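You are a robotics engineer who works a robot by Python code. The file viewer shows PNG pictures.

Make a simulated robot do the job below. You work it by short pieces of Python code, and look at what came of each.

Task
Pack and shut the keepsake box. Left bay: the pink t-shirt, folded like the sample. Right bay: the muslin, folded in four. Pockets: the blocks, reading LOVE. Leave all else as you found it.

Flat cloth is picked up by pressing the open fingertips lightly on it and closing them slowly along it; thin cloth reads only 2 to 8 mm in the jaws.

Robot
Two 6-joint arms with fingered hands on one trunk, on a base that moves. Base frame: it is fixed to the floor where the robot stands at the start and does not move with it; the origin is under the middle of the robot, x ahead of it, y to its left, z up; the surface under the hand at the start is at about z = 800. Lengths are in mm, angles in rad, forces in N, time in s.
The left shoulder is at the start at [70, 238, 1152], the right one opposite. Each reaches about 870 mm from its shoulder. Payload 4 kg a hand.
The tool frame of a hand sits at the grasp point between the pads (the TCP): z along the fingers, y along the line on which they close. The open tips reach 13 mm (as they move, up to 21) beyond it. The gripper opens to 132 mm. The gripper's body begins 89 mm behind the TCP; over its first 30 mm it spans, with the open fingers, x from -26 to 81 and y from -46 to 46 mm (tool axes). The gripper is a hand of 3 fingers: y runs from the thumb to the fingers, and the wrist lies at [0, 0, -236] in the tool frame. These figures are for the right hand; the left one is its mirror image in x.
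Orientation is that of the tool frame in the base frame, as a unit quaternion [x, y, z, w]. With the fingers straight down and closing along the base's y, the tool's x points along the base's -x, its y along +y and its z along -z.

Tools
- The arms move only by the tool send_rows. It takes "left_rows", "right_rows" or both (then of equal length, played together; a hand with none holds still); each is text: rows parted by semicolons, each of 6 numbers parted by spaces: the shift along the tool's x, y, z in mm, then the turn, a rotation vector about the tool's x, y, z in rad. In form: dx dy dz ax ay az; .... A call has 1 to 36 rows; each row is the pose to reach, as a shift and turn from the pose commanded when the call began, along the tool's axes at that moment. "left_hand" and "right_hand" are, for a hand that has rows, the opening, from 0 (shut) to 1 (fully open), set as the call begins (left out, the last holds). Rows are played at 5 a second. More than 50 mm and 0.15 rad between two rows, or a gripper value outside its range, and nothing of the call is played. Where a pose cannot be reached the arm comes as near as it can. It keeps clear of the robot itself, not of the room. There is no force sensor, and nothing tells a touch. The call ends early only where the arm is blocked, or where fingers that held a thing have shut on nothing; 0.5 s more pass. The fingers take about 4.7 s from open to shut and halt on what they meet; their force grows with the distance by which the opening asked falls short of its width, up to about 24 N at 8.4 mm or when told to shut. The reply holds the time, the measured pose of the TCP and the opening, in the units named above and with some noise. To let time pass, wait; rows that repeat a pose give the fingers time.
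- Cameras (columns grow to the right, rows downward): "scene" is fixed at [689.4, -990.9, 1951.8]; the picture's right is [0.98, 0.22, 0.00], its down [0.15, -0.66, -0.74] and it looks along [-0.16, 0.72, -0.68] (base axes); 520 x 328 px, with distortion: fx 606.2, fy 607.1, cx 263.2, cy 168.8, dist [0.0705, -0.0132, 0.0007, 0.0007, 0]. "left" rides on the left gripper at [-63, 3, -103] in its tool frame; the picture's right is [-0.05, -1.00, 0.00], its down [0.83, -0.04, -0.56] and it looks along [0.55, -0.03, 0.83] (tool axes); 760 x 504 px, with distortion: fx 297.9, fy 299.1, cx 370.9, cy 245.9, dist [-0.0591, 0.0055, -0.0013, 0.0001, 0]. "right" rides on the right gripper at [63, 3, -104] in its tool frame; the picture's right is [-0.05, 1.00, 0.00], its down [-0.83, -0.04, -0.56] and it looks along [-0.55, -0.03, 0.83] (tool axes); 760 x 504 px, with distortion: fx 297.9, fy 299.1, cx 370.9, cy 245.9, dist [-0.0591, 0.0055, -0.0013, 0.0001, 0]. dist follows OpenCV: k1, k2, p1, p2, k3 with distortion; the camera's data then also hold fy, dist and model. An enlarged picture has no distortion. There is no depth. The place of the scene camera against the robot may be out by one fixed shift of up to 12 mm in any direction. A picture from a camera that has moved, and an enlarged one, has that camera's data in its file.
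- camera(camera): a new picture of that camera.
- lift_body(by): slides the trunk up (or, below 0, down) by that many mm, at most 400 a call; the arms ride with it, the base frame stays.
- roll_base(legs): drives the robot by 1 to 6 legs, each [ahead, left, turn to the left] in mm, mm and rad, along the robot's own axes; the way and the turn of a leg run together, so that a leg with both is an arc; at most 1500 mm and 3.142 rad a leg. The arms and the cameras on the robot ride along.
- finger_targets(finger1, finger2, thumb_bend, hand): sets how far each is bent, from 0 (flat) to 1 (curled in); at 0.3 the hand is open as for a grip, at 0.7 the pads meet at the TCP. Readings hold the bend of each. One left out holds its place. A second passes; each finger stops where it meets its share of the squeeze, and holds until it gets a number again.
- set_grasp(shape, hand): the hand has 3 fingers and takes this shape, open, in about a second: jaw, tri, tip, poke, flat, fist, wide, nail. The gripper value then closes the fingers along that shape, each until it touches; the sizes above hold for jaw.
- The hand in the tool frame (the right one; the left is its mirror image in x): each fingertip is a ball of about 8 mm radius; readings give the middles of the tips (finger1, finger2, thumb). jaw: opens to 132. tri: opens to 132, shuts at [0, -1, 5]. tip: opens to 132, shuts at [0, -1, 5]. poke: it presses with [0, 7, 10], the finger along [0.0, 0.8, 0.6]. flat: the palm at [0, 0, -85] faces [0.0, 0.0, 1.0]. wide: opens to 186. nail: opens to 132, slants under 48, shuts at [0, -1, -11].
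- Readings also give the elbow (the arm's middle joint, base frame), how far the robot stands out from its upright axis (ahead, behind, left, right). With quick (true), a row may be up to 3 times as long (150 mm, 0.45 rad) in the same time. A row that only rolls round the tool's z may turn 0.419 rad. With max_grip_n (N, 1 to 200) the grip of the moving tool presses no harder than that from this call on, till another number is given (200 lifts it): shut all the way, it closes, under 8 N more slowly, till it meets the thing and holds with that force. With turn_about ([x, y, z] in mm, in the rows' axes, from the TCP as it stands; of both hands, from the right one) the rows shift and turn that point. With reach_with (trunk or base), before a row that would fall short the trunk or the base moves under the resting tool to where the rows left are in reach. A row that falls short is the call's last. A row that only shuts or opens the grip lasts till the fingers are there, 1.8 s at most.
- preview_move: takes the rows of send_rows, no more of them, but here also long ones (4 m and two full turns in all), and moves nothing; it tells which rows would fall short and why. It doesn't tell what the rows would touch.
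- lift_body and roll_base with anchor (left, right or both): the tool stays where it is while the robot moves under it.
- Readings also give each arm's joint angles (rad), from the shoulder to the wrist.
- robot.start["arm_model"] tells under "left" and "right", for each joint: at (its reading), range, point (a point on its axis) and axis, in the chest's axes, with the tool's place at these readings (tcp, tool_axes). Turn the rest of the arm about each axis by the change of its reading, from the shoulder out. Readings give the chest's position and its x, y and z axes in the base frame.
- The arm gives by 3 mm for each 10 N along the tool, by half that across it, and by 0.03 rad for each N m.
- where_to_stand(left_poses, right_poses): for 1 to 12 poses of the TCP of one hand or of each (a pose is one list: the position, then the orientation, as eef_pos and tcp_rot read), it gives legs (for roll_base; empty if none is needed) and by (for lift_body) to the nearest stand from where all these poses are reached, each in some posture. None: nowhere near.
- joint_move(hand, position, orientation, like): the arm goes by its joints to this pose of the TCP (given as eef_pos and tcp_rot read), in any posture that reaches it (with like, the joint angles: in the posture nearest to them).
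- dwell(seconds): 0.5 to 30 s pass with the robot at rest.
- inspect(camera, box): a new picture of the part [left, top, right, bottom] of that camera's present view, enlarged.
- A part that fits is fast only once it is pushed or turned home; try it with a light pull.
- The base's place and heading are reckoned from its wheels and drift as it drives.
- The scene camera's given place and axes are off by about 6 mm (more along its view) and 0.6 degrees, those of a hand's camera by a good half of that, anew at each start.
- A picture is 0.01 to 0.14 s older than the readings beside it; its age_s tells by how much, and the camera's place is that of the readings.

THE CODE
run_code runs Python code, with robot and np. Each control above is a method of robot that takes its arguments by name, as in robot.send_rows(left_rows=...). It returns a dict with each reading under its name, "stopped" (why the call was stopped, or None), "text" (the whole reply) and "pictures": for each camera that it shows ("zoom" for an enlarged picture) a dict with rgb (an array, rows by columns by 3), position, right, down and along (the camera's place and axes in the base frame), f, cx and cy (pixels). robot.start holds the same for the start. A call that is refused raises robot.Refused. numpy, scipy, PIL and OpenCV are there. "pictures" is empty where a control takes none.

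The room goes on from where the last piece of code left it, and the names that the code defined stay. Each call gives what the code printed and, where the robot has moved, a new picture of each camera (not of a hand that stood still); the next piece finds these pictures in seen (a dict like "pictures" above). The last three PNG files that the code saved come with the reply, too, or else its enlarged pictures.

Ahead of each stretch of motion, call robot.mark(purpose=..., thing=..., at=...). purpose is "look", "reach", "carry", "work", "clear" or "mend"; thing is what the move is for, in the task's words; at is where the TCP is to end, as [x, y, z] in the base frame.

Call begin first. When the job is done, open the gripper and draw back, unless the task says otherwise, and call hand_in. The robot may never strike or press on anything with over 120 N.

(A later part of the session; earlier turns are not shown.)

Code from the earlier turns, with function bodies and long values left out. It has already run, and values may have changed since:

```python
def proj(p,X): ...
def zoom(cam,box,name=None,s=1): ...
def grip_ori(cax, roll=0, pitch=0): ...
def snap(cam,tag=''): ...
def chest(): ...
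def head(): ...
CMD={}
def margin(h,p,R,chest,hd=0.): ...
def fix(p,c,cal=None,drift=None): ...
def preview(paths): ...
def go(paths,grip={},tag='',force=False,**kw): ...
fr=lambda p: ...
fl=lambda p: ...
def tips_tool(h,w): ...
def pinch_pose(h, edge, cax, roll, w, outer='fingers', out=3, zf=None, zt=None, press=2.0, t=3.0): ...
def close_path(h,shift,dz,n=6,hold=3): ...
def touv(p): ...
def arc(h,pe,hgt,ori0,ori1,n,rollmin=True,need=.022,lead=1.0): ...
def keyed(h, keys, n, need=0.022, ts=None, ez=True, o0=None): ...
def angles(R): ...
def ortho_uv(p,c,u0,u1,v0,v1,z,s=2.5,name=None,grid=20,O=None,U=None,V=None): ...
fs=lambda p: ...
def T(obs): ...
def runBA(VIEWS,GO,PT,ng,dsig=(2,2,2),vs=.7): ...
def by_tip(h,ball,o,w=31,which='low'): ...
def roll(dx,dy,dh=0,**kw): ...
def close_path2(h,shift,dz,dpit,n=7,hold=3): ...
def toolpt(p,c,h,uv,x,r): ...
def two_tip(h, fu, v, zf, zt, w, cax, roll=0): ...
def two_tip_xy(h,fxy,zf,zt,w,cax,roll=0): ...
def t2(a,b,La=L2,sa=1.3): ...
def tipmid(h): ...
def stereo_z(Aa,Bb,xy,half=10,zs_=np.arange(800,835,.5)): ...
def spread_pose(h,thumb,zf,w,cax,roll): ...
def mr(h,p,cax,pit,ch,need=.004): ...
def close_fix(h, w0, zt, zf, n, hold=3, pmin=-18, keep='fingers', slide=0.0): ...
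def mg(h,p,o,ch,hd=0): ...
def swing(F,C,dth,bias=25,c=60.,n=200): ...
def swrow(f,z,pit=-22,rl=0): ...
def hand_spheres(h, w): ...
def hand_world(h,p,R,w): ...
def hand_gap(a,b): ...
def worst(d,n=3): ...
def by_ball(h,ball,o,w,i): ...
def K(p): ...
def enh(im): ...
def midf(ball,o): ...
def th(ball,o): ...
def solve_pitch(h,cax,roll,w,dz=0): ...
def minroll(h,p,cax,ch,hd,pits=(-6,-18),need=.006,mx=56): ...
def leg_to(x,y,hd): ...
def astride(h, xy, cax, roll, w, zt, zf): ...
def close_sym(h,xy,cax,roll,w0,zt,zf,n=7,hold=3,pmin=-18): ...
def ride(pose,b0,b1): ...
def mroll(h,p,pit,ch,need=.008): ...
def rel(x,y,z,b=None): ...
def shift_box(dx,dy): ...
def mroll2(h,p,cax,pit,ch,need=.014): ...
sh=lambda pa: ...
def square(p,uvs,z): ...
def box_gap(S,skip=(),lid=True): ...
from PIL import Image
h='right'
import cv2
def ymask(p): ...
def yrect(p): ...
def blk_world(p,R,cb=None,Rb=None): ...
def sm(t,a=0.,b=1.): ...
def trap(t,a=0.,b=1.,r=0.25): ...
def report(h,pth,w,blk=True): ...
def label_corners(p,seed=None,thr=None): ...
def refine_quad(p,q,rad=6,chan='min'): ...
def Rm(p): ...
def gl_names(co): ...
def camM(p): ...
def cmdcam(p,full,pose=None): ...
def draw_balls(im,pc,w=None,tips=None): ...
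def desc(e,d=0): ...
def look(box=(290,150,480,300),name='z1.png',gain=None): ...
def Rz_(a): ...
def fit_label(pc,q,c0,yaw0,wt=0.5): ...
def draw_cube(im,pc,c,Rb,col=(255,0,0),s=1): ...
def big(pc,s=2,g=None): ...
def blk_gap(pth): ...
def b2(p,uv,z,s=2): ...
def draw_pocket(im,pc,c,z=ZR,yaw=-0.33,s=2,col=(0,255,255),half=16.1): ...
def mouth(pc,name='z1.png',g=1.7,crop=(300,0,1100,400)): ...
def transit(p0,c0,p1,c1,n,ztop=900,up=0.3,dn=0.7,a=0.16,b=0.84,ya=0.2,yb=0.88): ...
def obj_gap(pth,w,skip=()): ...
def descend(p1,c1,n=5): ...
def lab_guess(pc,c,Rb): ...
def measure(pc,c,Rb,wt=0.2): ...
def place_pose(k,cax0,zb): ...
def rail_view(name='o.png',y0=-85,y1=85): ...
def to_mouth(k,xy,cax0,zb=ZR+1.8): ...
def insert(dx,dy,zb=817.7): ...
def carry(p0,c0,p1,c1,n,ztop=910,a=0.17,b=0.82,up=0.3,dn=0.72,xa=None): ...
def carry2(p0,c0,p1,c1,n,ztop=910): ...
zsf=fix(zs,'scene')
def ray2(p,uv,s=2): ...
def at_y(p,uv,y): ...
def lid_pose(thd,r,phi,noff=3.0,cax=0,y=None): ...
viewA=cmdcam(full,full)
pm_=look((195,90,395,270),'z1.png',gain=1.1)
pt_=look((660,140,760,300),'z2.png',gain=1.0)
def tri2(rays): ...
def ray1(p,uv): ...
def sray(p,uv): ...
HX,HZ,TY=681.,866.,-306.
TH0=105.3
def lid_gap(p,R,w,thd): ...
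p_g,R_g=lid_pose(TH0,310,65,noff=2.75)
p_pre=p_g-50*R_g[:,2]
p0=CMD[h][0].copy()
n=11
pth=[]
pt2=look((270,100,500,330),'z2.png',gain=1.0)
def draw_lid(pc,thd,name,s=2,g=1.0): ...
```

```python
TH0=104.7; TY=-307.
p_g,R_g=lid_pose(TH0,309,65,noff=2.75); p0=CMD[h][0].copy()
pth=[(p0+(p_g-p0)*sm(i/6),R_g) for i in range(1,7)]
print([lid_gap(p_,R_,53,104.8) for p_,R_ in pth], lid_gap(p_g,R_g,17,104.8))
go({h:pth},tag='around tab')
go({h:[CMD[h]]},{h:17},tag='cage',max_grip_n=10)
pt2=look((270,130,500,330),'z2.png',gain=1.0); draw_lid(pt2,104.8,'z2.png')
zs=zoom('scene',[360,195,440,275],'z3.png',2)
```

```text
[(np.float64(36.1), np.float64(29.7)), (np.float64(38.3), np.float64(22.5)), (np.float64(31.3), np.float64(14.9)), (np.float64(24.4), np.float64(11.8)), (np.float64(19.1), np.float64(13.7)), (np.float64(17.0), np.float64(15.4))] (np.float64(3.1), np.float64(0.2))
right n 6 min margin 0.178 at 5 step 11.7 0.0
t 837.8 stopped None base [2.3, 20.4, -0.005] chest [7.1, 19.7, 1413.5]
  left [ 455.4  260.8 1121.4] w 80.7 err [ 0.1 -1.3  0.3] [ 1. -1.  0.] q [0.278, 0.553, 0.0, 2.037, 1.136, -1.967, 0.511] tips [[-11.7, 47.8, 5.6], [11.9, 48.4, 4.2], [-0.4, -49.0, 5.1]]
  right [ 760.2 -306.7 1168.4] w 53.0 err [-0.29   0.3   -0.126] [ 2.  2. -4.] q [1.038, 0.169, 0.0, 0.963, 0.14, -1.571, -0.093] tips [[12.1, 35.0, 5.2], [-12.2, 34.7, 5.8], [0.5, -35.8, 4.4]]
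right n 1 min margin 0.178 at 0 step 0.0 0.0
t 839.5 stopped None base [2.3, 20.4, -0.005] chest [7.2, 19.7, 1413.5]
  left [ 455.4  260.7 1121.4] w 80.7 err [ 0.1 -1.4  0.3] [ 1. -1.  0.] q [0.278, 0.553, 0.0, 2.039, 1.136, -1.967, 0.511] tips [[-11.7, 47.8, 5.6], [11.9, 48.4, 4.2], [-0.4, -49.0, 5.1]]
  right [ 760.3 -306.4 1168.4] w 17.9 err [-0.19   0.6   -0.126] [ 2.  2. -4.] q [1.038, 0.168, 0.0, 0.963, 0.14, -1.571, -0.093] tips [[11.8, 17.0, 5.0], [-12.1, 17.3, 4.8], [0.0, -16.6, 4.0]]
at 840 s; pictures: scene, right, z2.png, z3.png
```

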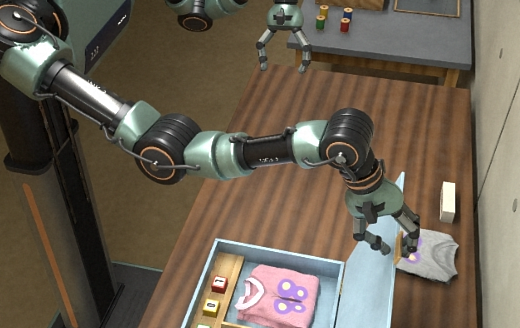

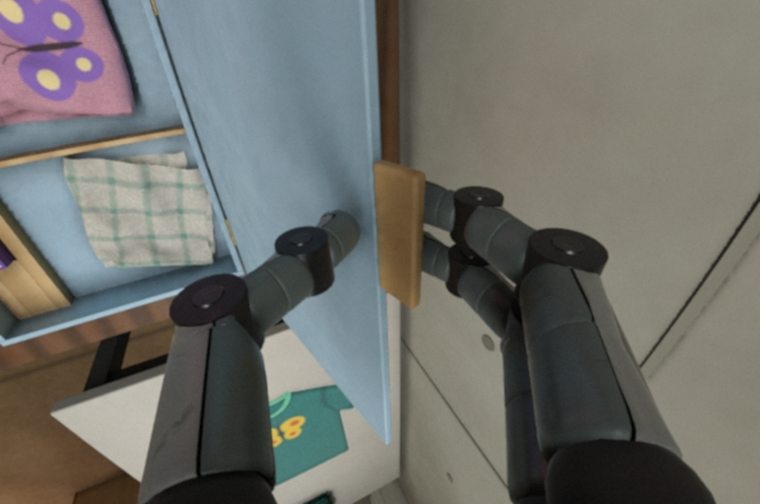

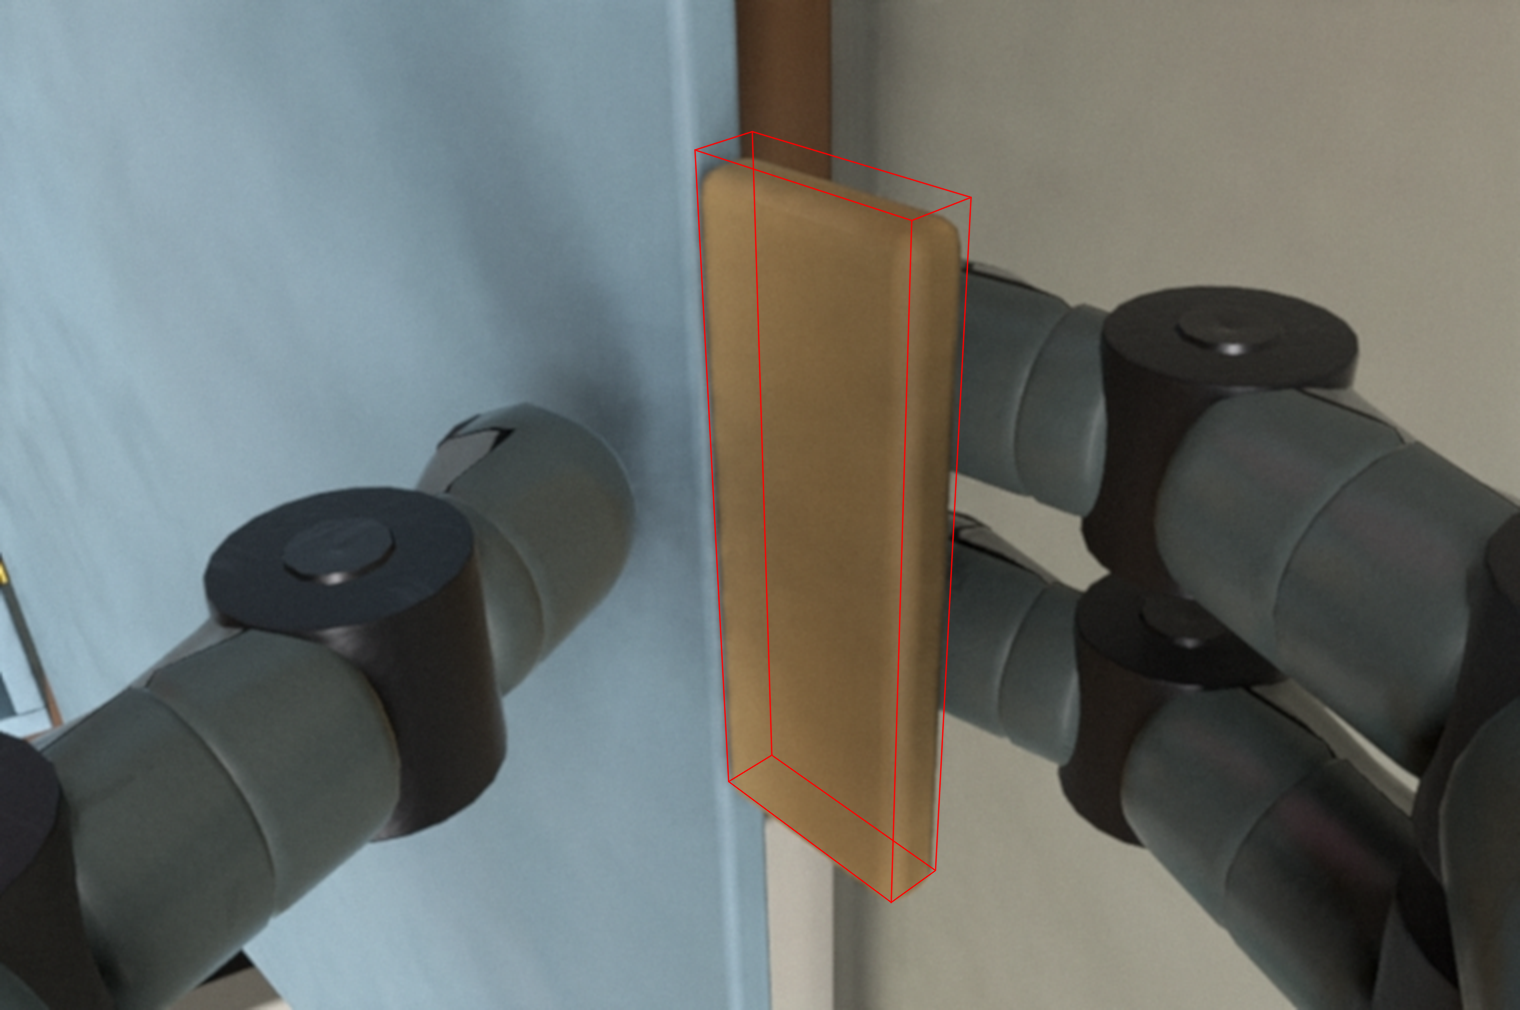

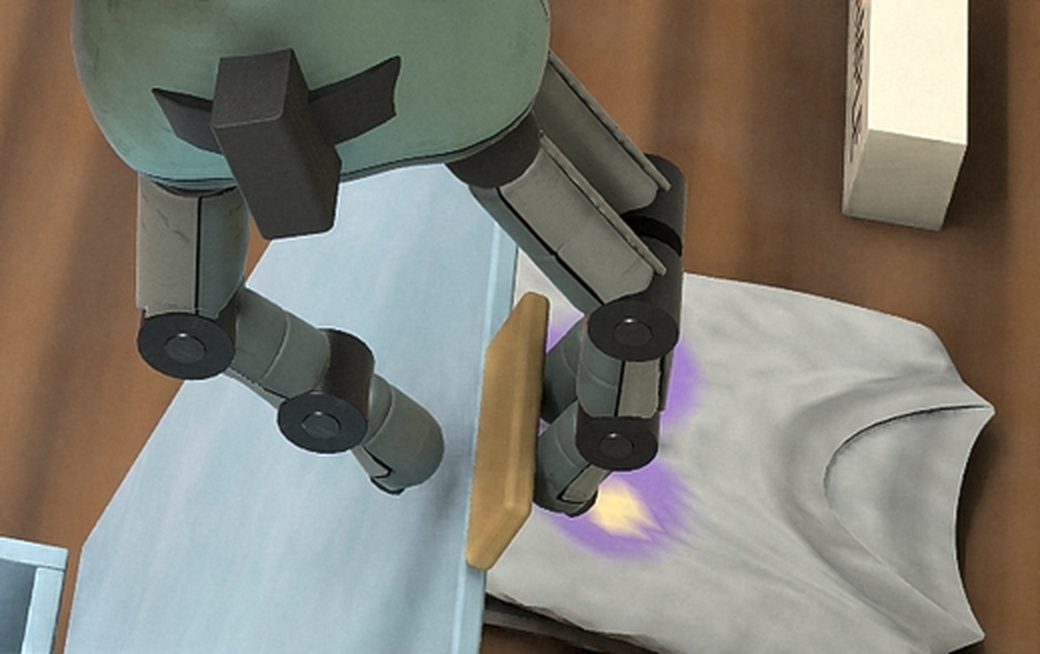

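```python
def lid_row(thd):
    u=1-thd/TH0; return lid_pose(thd,309+3.0*u,65-29*u,noff=2.75)
pth=[lid_row(TH0+(52-TH0)*trap(i/18,0,1,0.25)) for i in range(1,19)]
report(h,pth,17,blk=False) if False else None
print([round(margin(h,p_,R_,chest(),head())[0],2) for p_,R_ in pth])
robot.mark(purpose="work", thing="lid of the keepsake box", at=[float(v) for v in lid_row(0)[0]])
go({h:pth},tag='lid 1')
pt2=look((270,130,500,330),'z2.png',gain=1.0); draw_lid(pt2,52,'z2.png')
```

```text
[0.18, 0.2, 0.23, 0.27, 0.28, 0.24, 0.22, 0.21, 0.2, 0.22, 0.24, 0.29, 0.32, 0.26, 0.22, 0.19, 0.17, 0.17]
right n 18 min margin 0.168 at 17 step 21.2 0.019
t 843.5 stopped None base [2.3, 20.4, -0.005] chest [5.3, 19.2, 1413.5]
  left [ 455.4  260.4 1121.6] w 80.7 err [ 0.1 -1.7  0.5] [ 1. -1.  0.] q [0.281, 0.548, 0.0, 2.032, 1.131, -1.97, 0.506] tips [[-11.7, 47.8, 5.6], [11.9, 48.4, 4.2], [-0.4, -49.0, 5.1]]
  right [ 488.8 -306.5 1116.5] w 16.4 err [-0.574  0.5    0.322] [ 2. -4.  4.] q [-0.126, 0.831, 0.0, 2.351, 0.543, -1.37, 0.557] tips [[11.7, 15.6, 4.5], [-12.8, 16.1, 5.8], [-0.3, -18.1, 4.2]]
at 844 s; pictures: scene, right, z2.png
```

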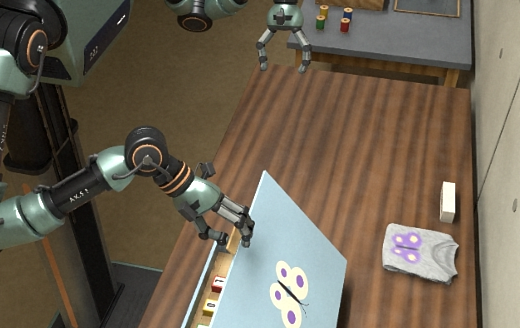

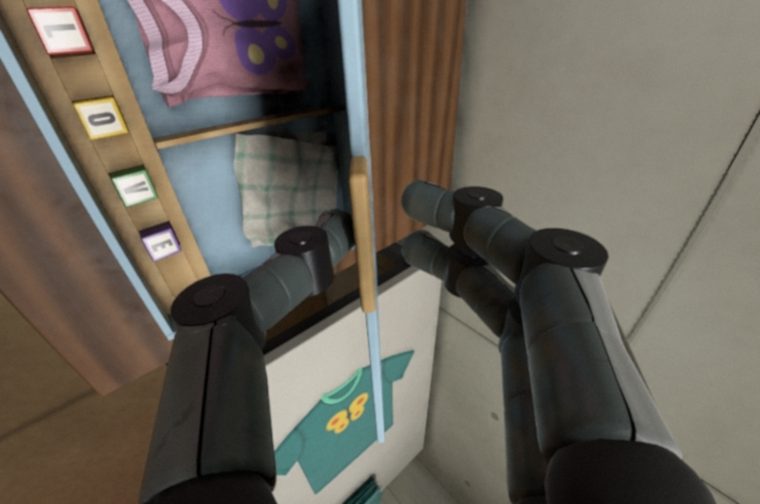

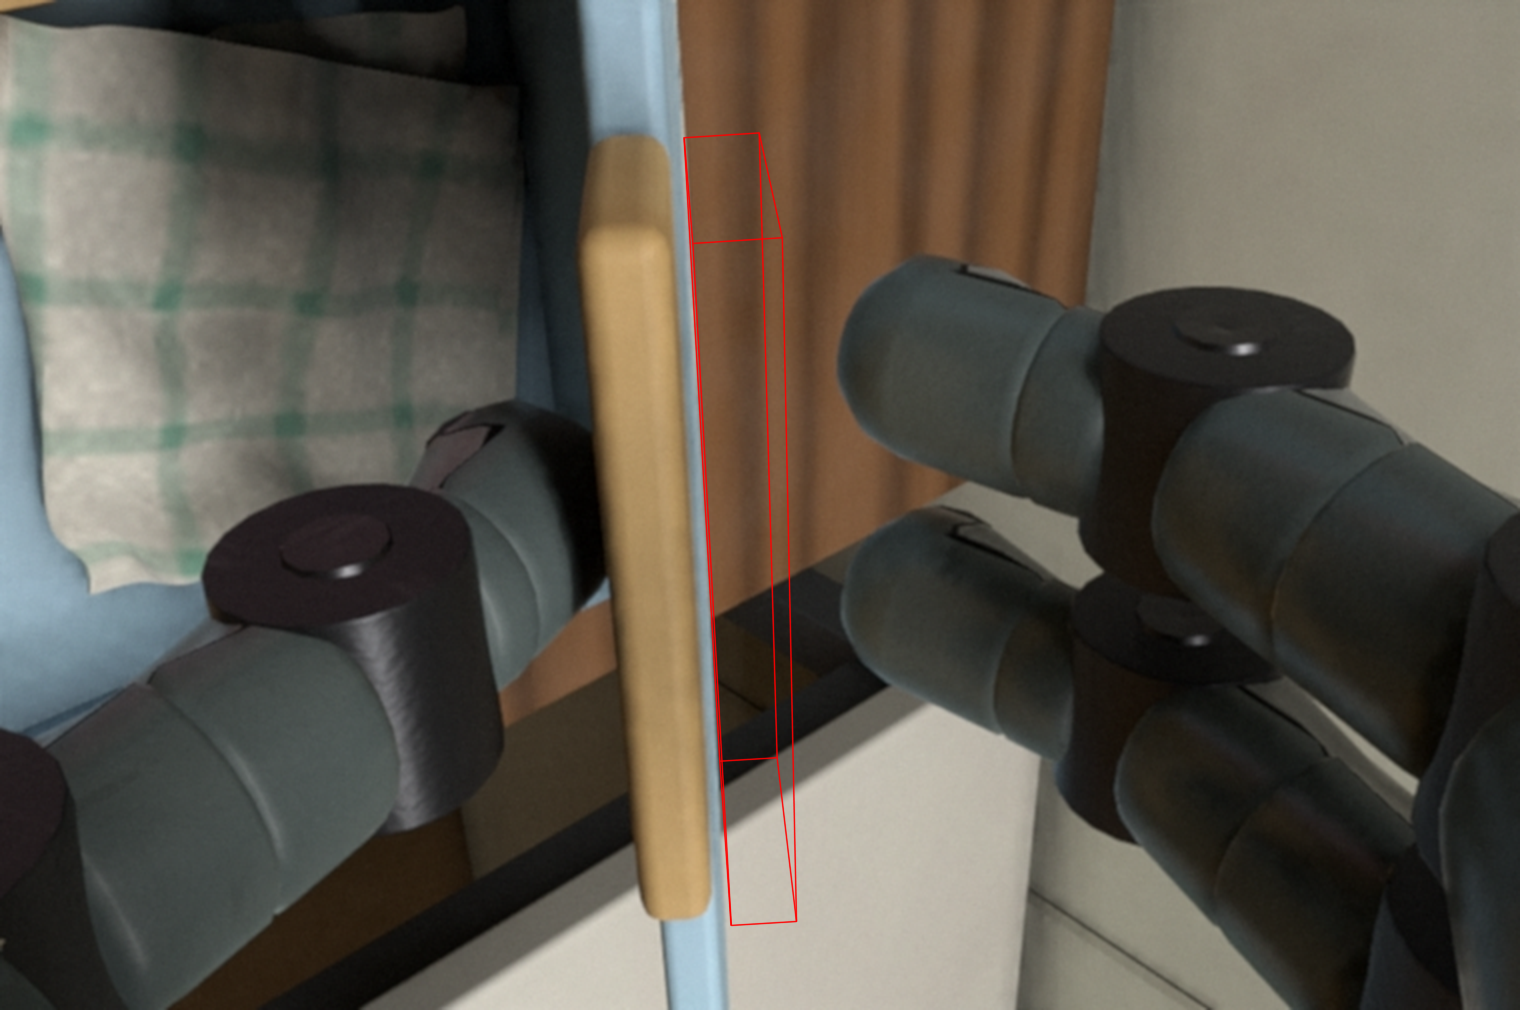

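```python
pth=[lid_row(52+(5.5-52)*trap(i/17,0,1,0.25)) for i in range(1,18)]
for p_,R_ in pth[::2]+[lid_row(0),lid_row(-1)]:
    m_,qq=margin(h,p_,R_,chest(),head()); print(np.round(p_),round(m_,2),np.round(qq,2),min(box_gap(hand_world(h,p_,R_,17),lid=False).values()))
print(preview({h:pth}))
go({h:pth},tag='lid 2')
pt2=look((270,130,500,330),'z2.png',gain=1.3); draw_lid(pt2,5.5,'z2.png',g=1.3)
```

```text
[ 488. -307. 1115.] 0.17 [-0.12  0.8   0.    2.34  0.53 -1.38  0.53] 245.6
[ 473. -307. 1103.] 0.14 [-0.23  0.87  0.    2.38  0.49 -1.28  0.61] 229.3
[ 447. -307. 1078.] 0.1 [-0.42  0.97  0.    2.41  0.38 -1.11  0.75] 197.3
[ 422. -307. 1047.] 0.11 [-0.59  0.95  0.    2.4   0.2  -0.96  0.82] 161.1
[ 402. -307. 1013.] 0.16 [-0.7   0.82  0.    2.35  0.06 -0.82  0.78] 124.4
[ 385. -307.  977.] 0.25 [-0.75  0.66  0.    2.26 -0.03 -0.67  0.68] 87.4
[ 374. -307.  939.] 0.37 [-0.77  0.52  0.    2.14 -0.07 -0.5   0.58] 49.6
[ 369. -307.  911.] 0.4 [-0.75  0.44  0.    2.04 -0.09 -0.39  0.52] 23.7
[ 367. -307.  902.] 0.41 [-0.75  0.42  0.    2.   -0.1  -0.35  0.5 ] 15.9
[ 366. -307.  872.] 0.44 [-0.71  0.35  0.    1.87 -0.11 -0.23  0.45] 6.2
[ 365. -307.  866.] 0.45 [-0.7   0.34  0.    1.85 -0.11 -0.2   0.44] 4.0
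True
right n 17 min margin 0.1 at 5 step 19.9 0.018
t 847.3 stopped None base [2.3, 20.4, -0.005] chest [4.5, 19.5, 1413.5]
  left [ 455.4  260.7 1121.4] w 80.7 err [ 0.1 -1.4  0.3] [ 1. -1.  0.] q [0.283, 0.545, 0.0, 2.028, 1.129, -1.972, 0.504] tips [[-11.7, 47.8, 5.6], [11.9, 48.4, 4.2], [-0.4, -49.0, 5.1]]
  right [ 366.8 -307.1  901.6] w 16.4 err [-0.652 -0.1   -0.145] [ 3.  3. -3.] q [-0.752, 0.426, 0.0, 2.007, -0.115, -0.353, 0.536] tips [[11.7, 15.6, 4.5], [-12.8, 16.1, 5.8], [0.2, -16.7, 3.7]]
at 847 s; pictures: scene, right, z2.png
```

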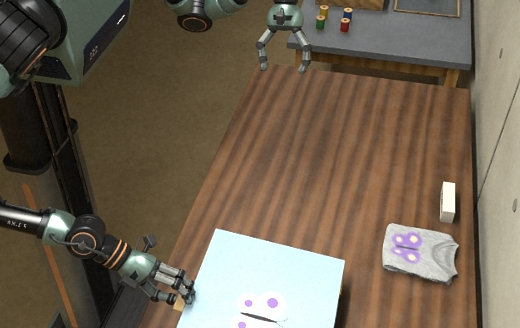

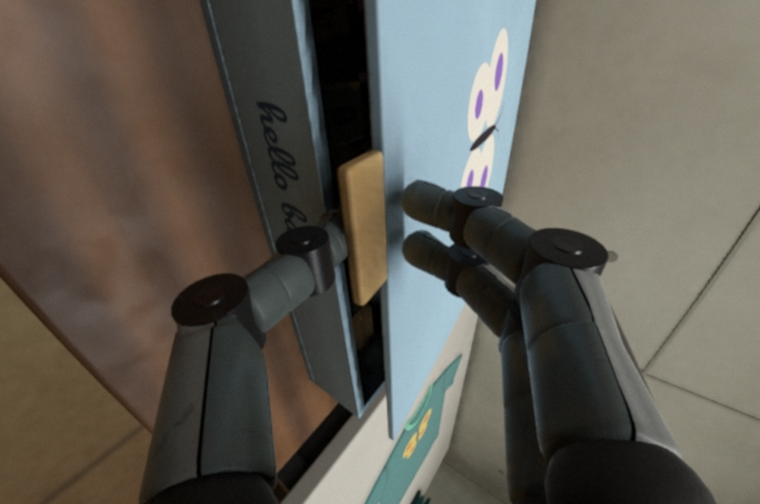

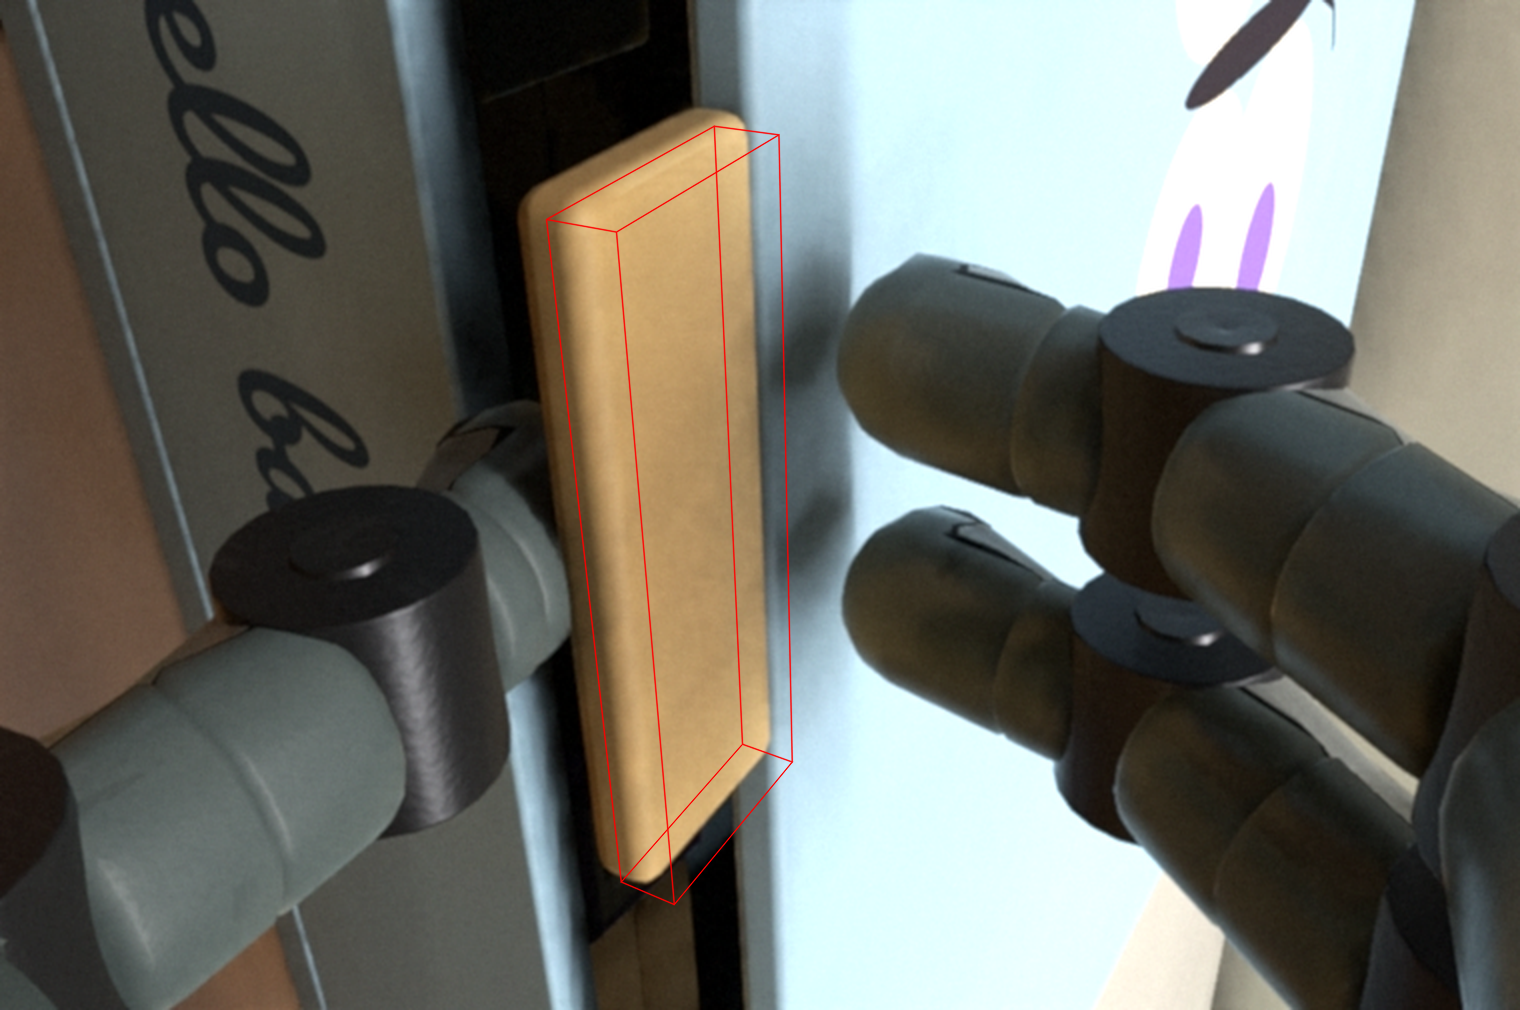

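```python
pth=[lid_row(5.5+(-0.2-5.5)*s_) for s_ in (0.12,0.36,0.6,0.78,0.9,0.97,1.0)]
go({h:pth},tag='lid 3')
pt2=look((270,130,500,330),'z2.png',gain=1.3); draw_lid(pt2,0,'z2.png',g=1.3)
```

```text
right n 7 min margin 0.413 at 0 step 7.5 0.007
t 849.3 stopped None base [2.3, 20.4, -0.005] chest [4.4, 19.6, 1413.5]
  left [ 455.4  260.8 1121.4] w 80.7 err [ 0.1 -1.3  0.3] [ 1. -1.  0.] q [0.283, 0.545, 0.0, 2.028, 1.129, -1.97, 0.504] tips [[-11.7, 47.8, 5.6], [11.9, 48.4, 4.2], [-0.4, -49.0, 5.1]]
  right [ 365.  -307.   871.2] w 16.8 err [-0.497  0.     0.515] [ 6. -0. -3.] q [-0.716, 0.354, 0.0, 1.873, -0.138, -0.22, 0.494] tips [[11.7, 15.6, 4.5], [-12.8, 16.1, 5.8], [0.2, -16.7, 3.7]]
at 849 s; pictures: scene, right, z2.png
```

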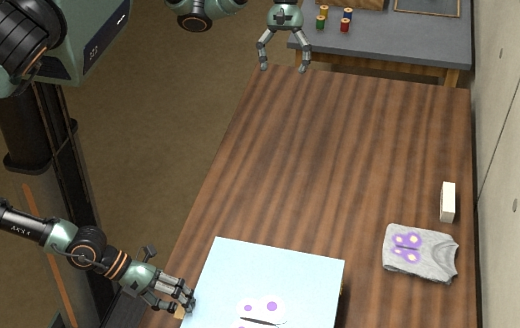

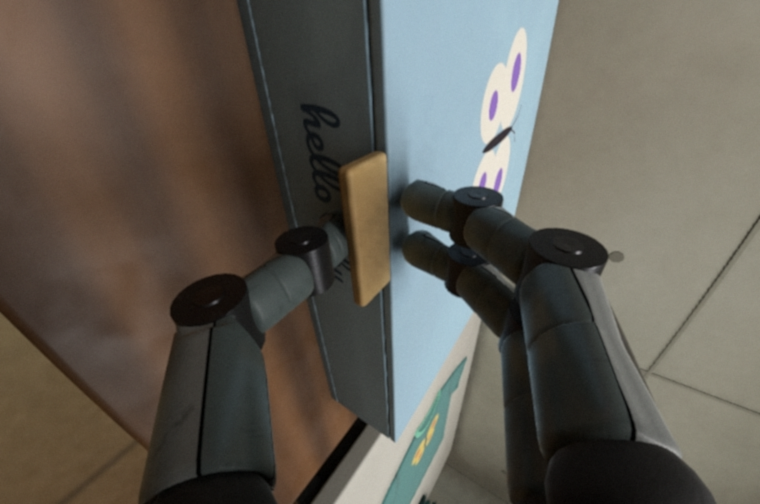

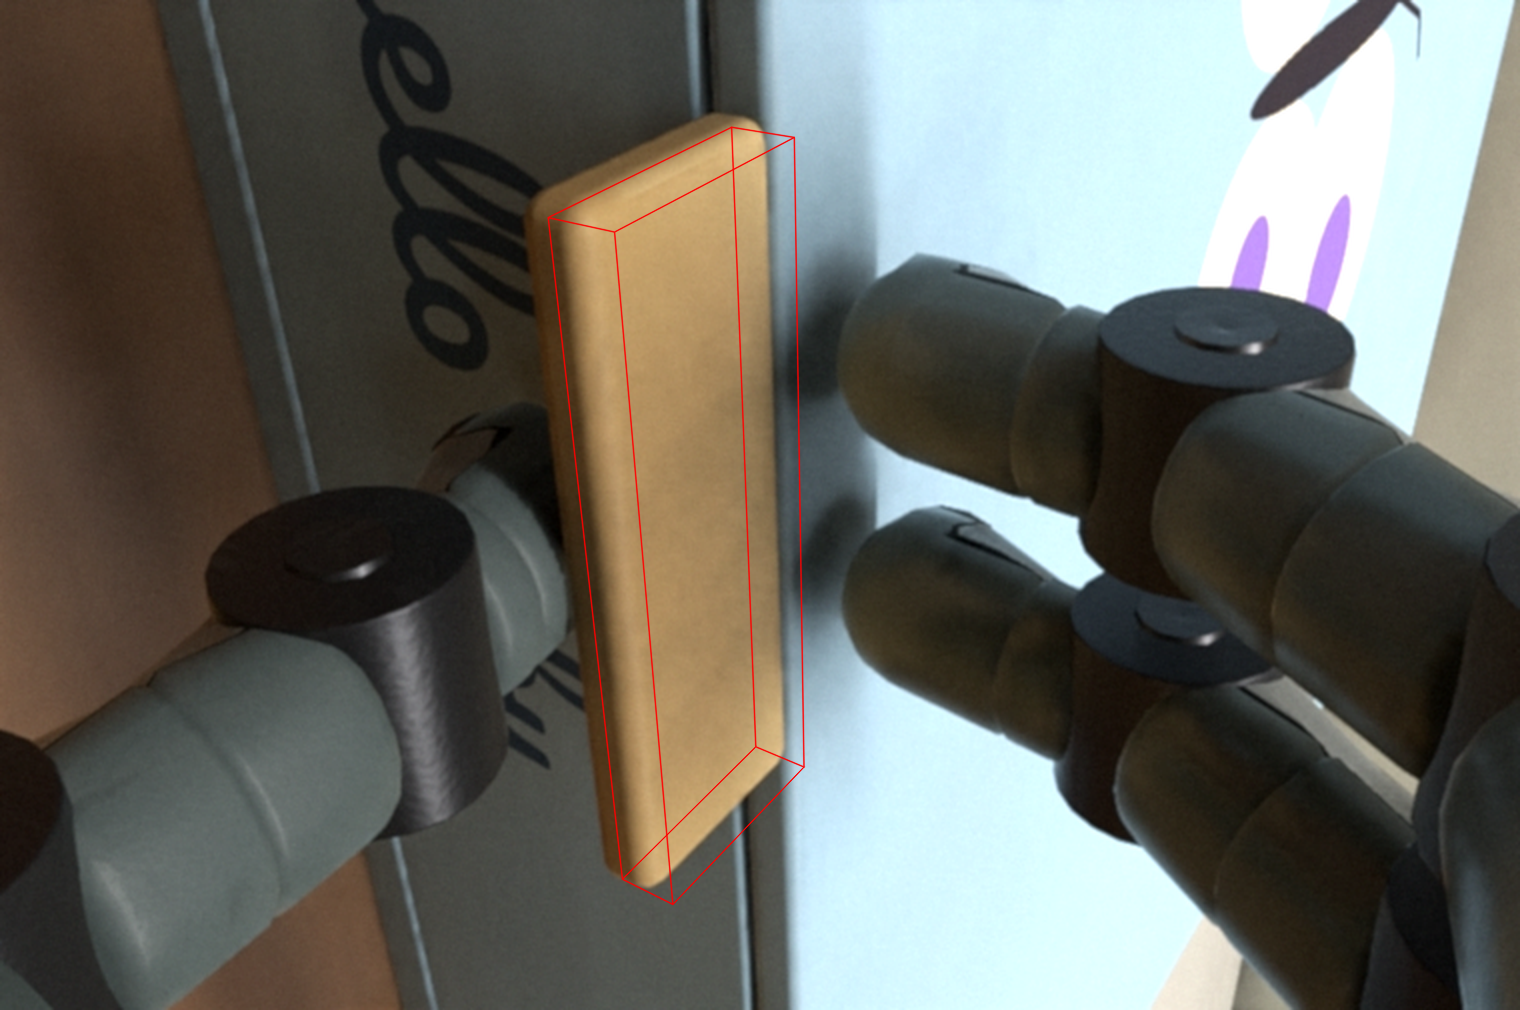

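```python
p0=CMD[h][0].copy(); pe_=np.array([372,-315,1010.]); n=14; pth=[]
for i in range(1,n+1):
    t=i/n
    p_=np.array([p0[0]-26*sm(t,0.0,0.36)+(pe_[0]-p0[0]+26)*sm(t,0.55,1),p0[1]+(pe_[1]-p0[1])*sm(t,0.3,1),p0[2]+(pe_[2]-p0[2])*sm(t,0.25,1)])
    pth.append((p_,grip_ori(0,0,-54+19*sm(t,0.25,1))))
ws_=[min(85,17+28*max(0,0.2*i-0.25)) for i in range(1,n+1)]
print([tuple(None if v is None else float(v) for v in lid_gap(p_,R_,w_,-0.2)) for (p_,R_),w_ in zip(pth,ws_)])
print([round(margin(h,p_,R_,chest(),head())[0],2) for p_,R_ in pth],[float(box_gap(hand_world(h,p_,R_,w_),lid=False)['table']) for (p_,R_),w_ in zip(pth,ws_)])
ok_=min(margin(h,p_,R_,chest(),head())[0] for p_,R_ in pth)>0.03 and min(min(v for v in lid_gap(p_,R_,w_,-0.2) if v is not None) for (p_,R_),w_ in list(zip(pth,ws_))[2:])>2
print(ok_)
if ok_:
    robot.mark(purpose="clear", thing="lid of the keepsake box", at=[float(v) for v in pe_])
    go({h:pth},{h:85},tag='draw back',max_grip_n=200)
    full=snap('right'); Image.fromarray(big(full,g=1.0)).save('r.png')
    zs=zoom('scene',[140,170,480,328],'z3.png',3)
```

```text
[(1.4, 2.4), (4.8, 4.1), (11.3, 6.4), (18.1, 9.5), (19.9, 18.3), (19.9, 31.5), (None, 23.7), (None, 34.2), (None, 47.6), (None, 62.2), (None, 76.5), (None, 88.6), (None, 96.8), (None, 99.8)]
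[0.44, 0.42, 0.4, 0.38, 0.36, 0.34, 0.32, 0.3, 0.27, 0.2, 0.16, 0.13, 0.11, 0.11] [43.9, 42.2, 39.9, 38.6, 43.4, 53.8, 68.6, 86.1, 105.1, 123.9, 141.0, 154.9, 163.8, 167.0]
True
right n 14 min margin 0.106 at 13 step 20.5 0.047
t 852.4 stopped None base [2.3, 20.4, -0.005] chest [5.1, 19.0, 1413.5]
  left [ 455.3  260.2 1121.6] w 80.7 err [ 0.  -1.9  0.5] [ 1. -1.  0.] q [0.281, 0.546, 0.0, 2.03, 1.131, -1.97, 0.506] tips [[-11.7, 47.8, 5.6], [11.9, 48.4, 4.2], [-0.4, -49.0, 5.1]]
  right [ 371.6 -315.1 1010.2] w 84.6 err [-0.4 -0.1  0.2] [ 2. -3. -2.] q [-0.764, 1.182, 0.0, 2.417, 0.222, -0.93, 1.042] tips [[11.9, 50.6, 4.9], [-11.7, 51.4, 5.3], [-0.1, -52.2, 4.0]]
at 852 s; pictures: scene, right, r.png, z3.png
```

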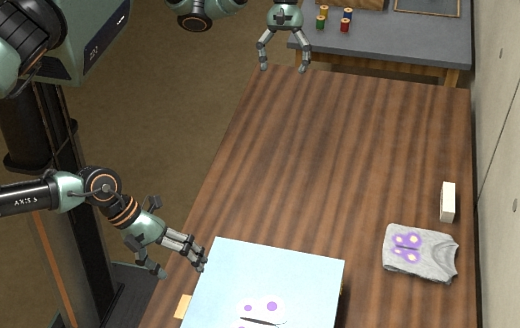

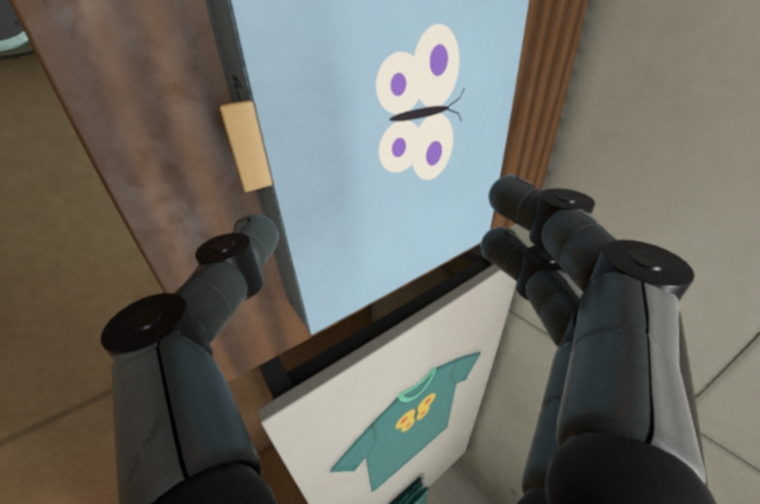

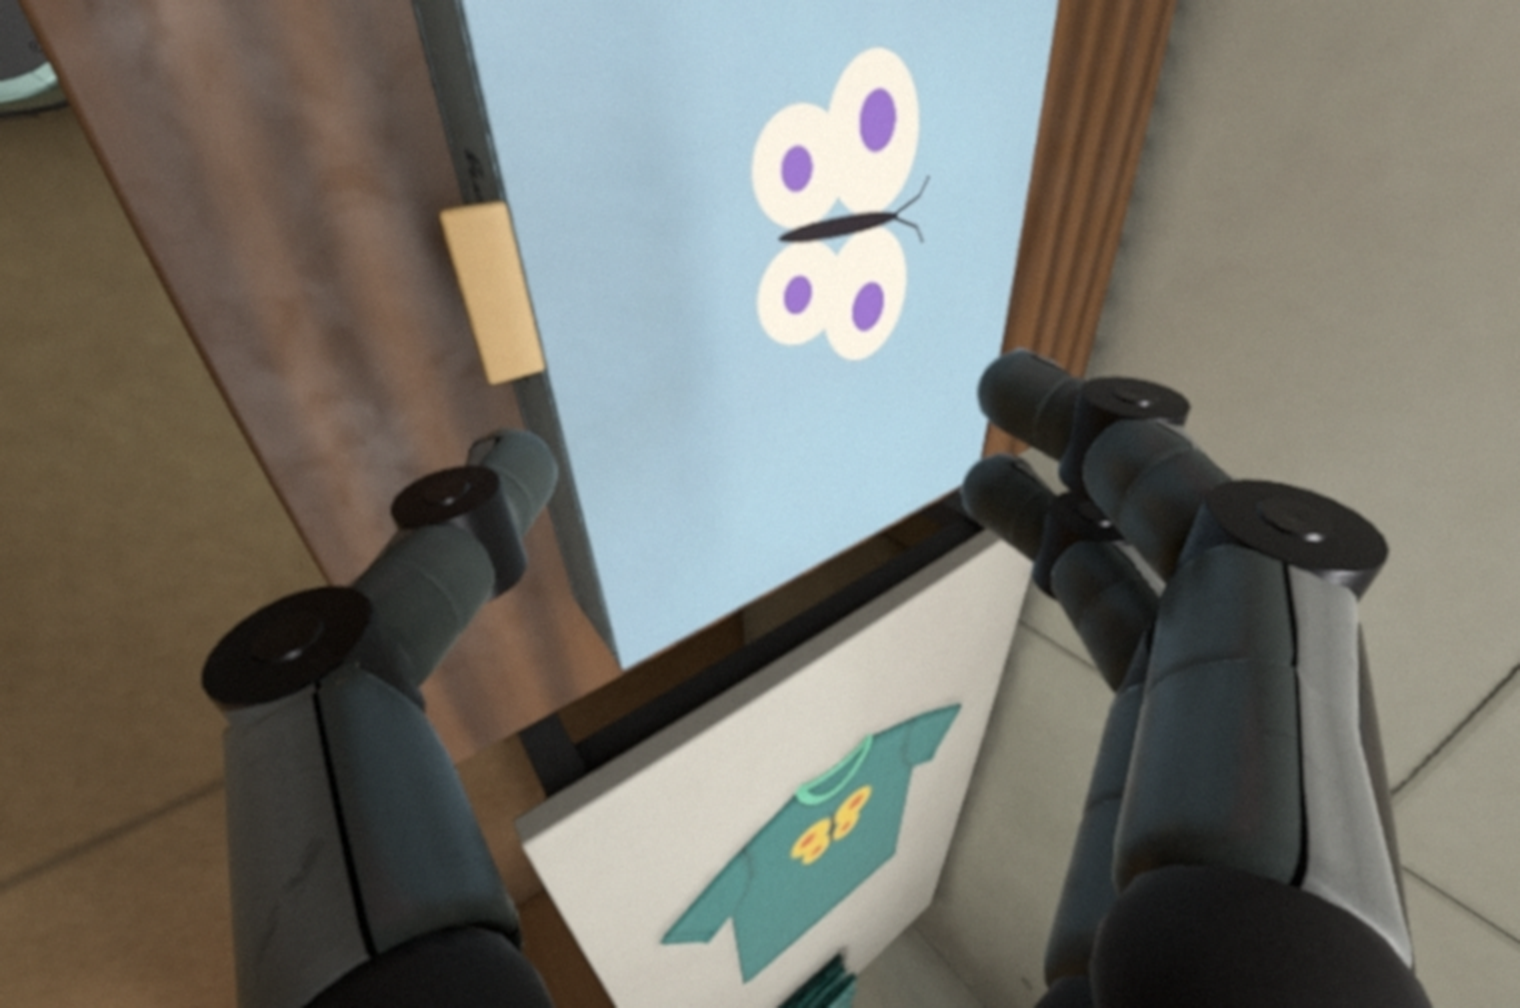

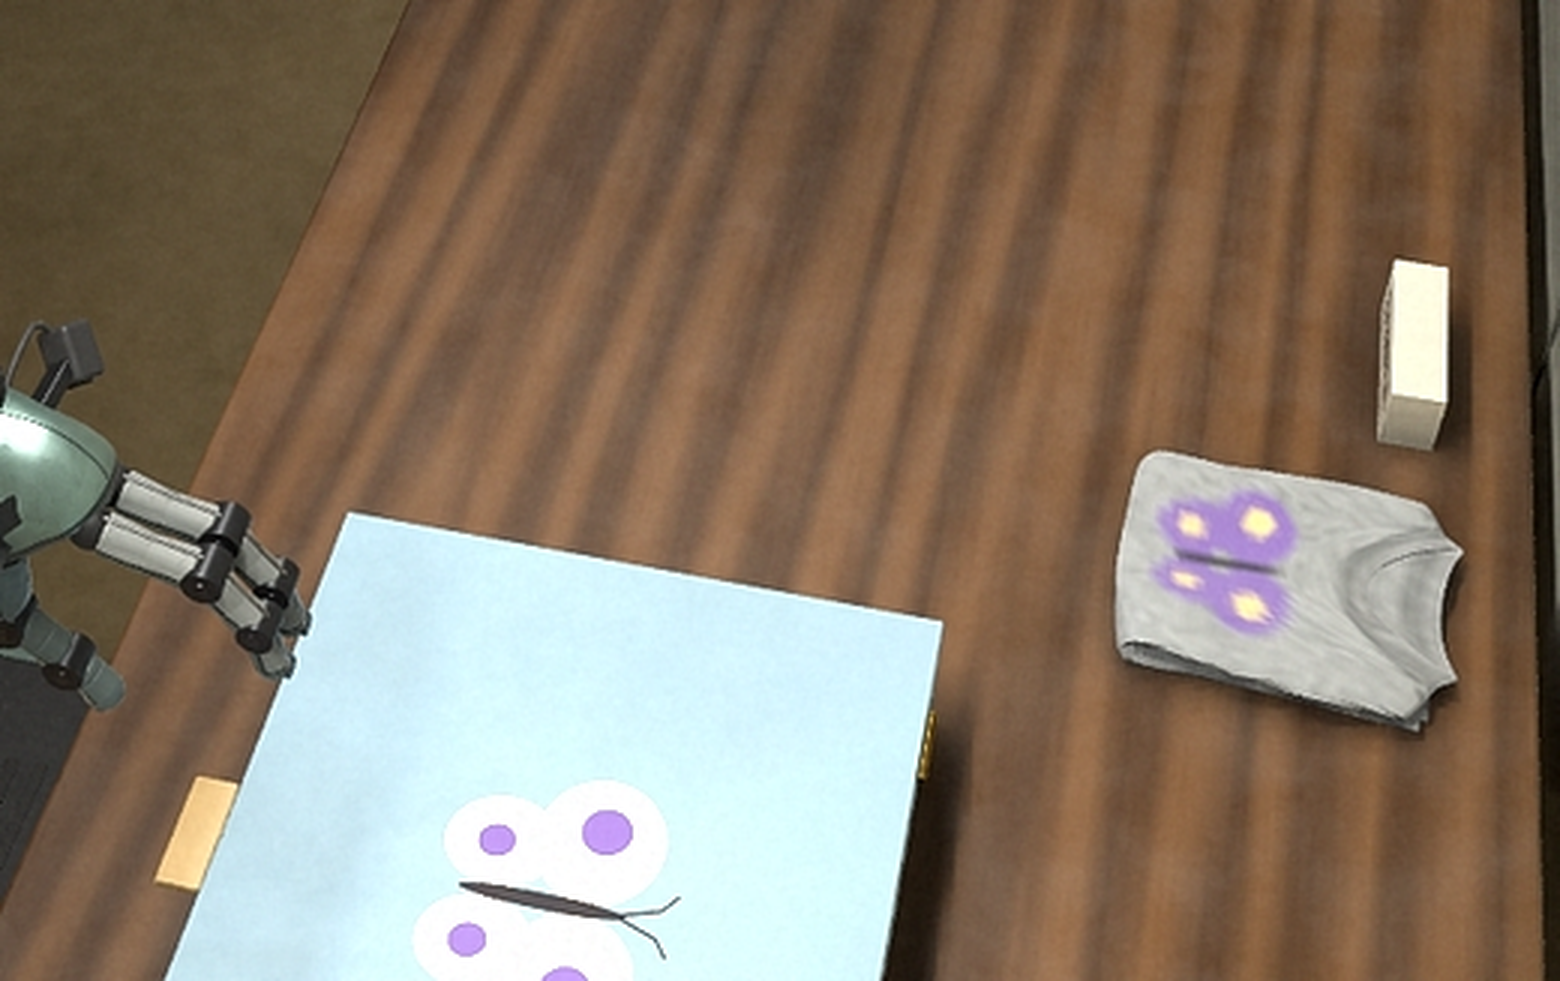

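```python
now_=snap('scene'); st_=robot.start['pictures']['scene']
Image.fromarray(np.vstack([st_['rgb'],now_['rgb']])).resize((1300,1640),Image.LANCZOS).save('cmp.png')
zb2=zoom('scene',[190,225,270,305]); zb2f=fix(zb2,'scene'); Image.fromarray(big(zb2,g=1.0)).save('z2.png')
print(np.array(proj(zb2f,np.array([370.3,-101,864.5+6]))).ravel()*2)
```

```text
[401.604  95.988]
at 852 s; pictures: cmp.png, z2.png
```

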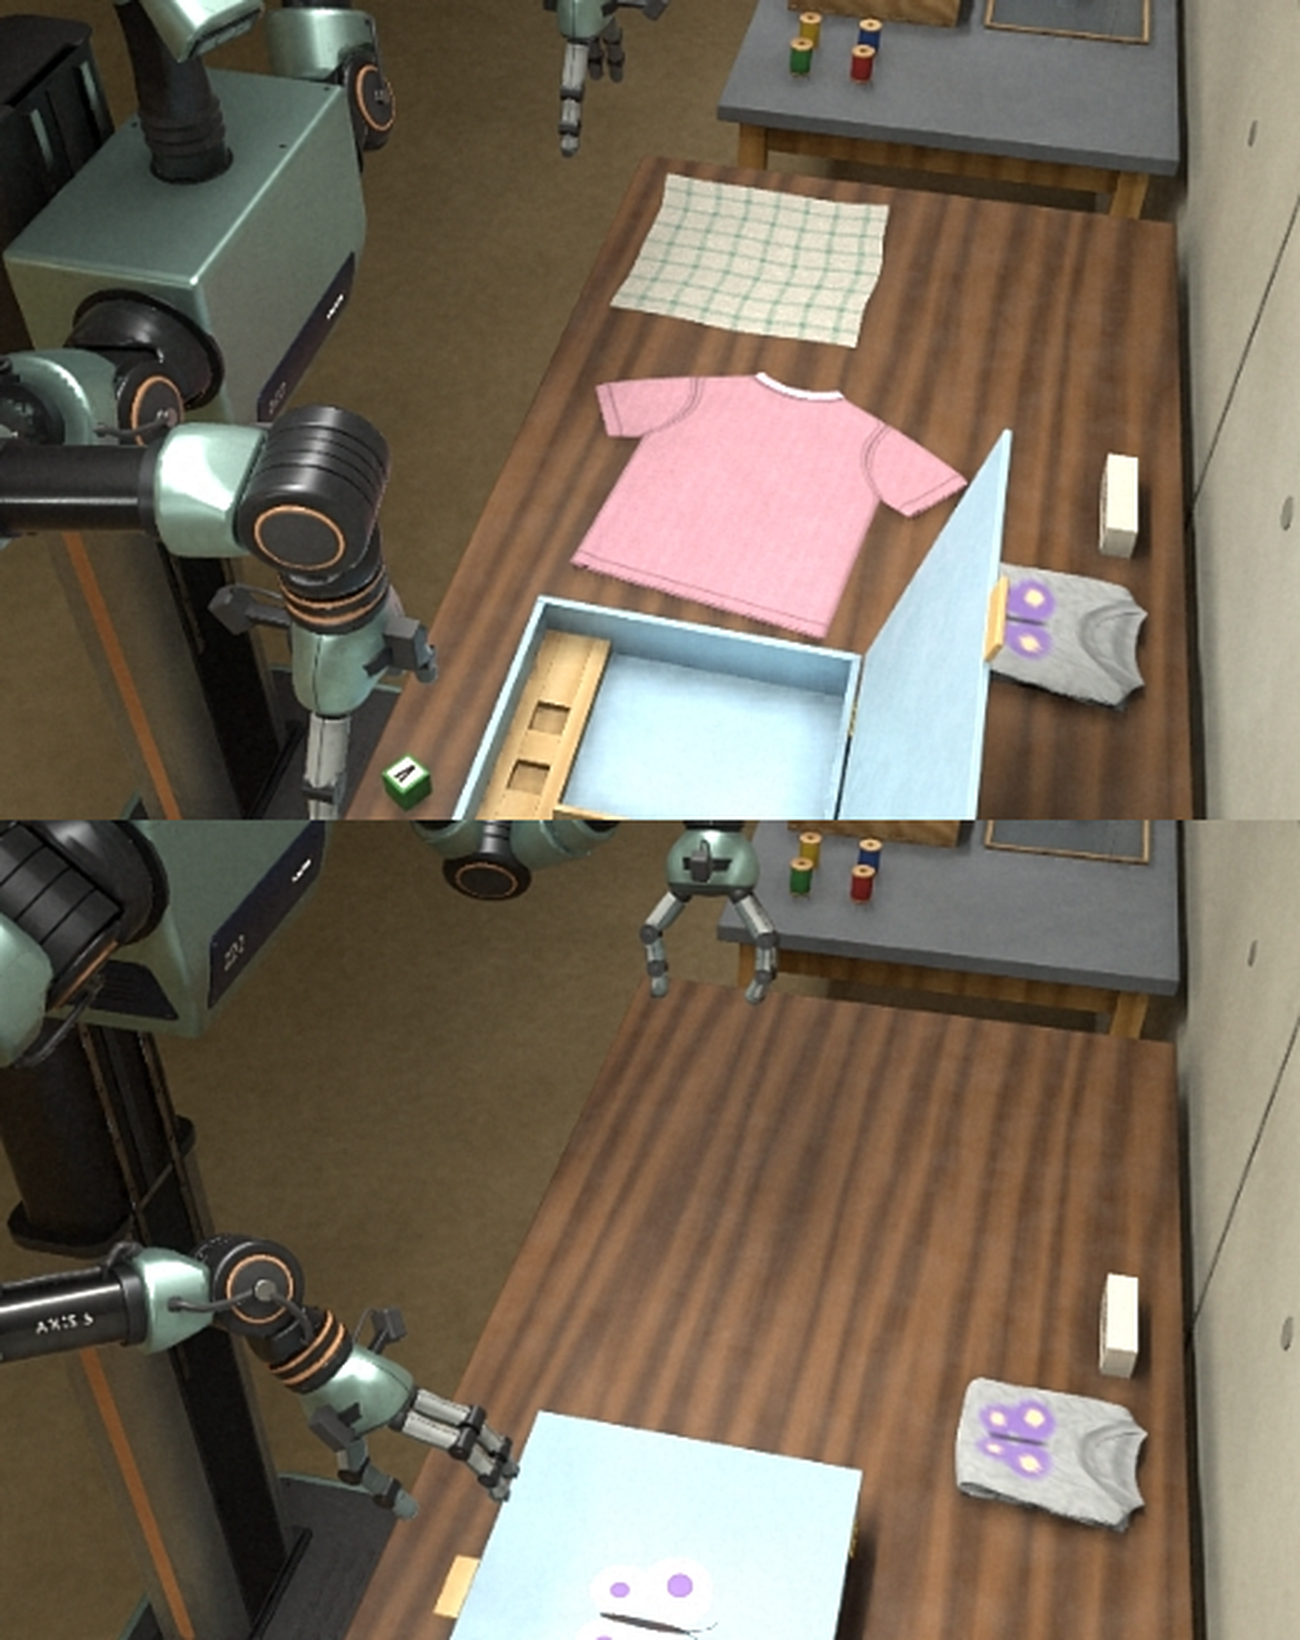

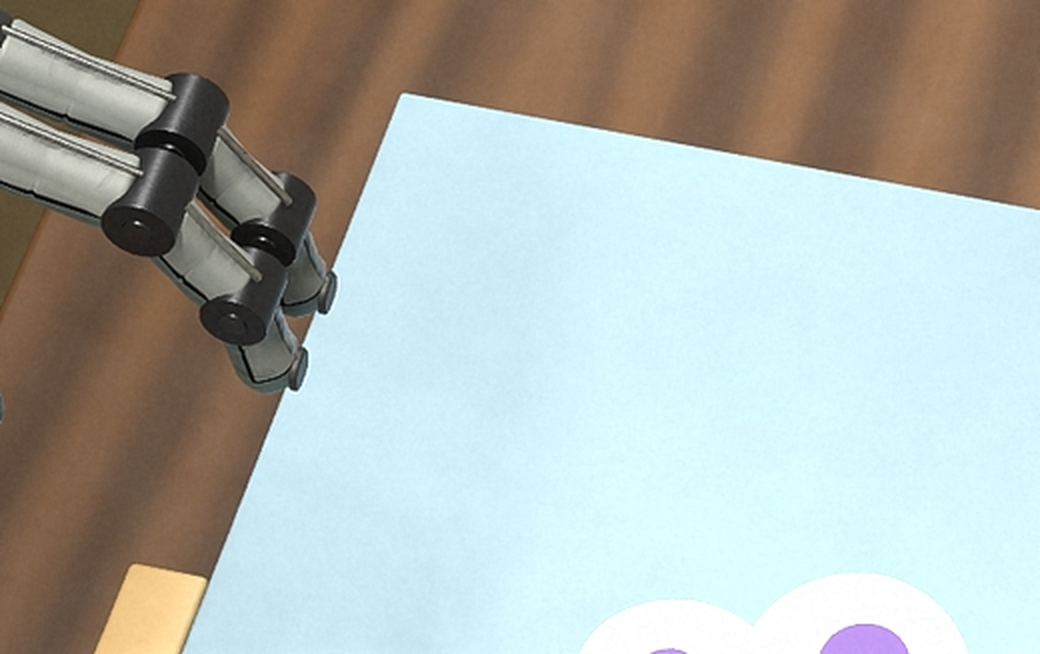

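Request:
hand_in()

```text
Handed in.
```

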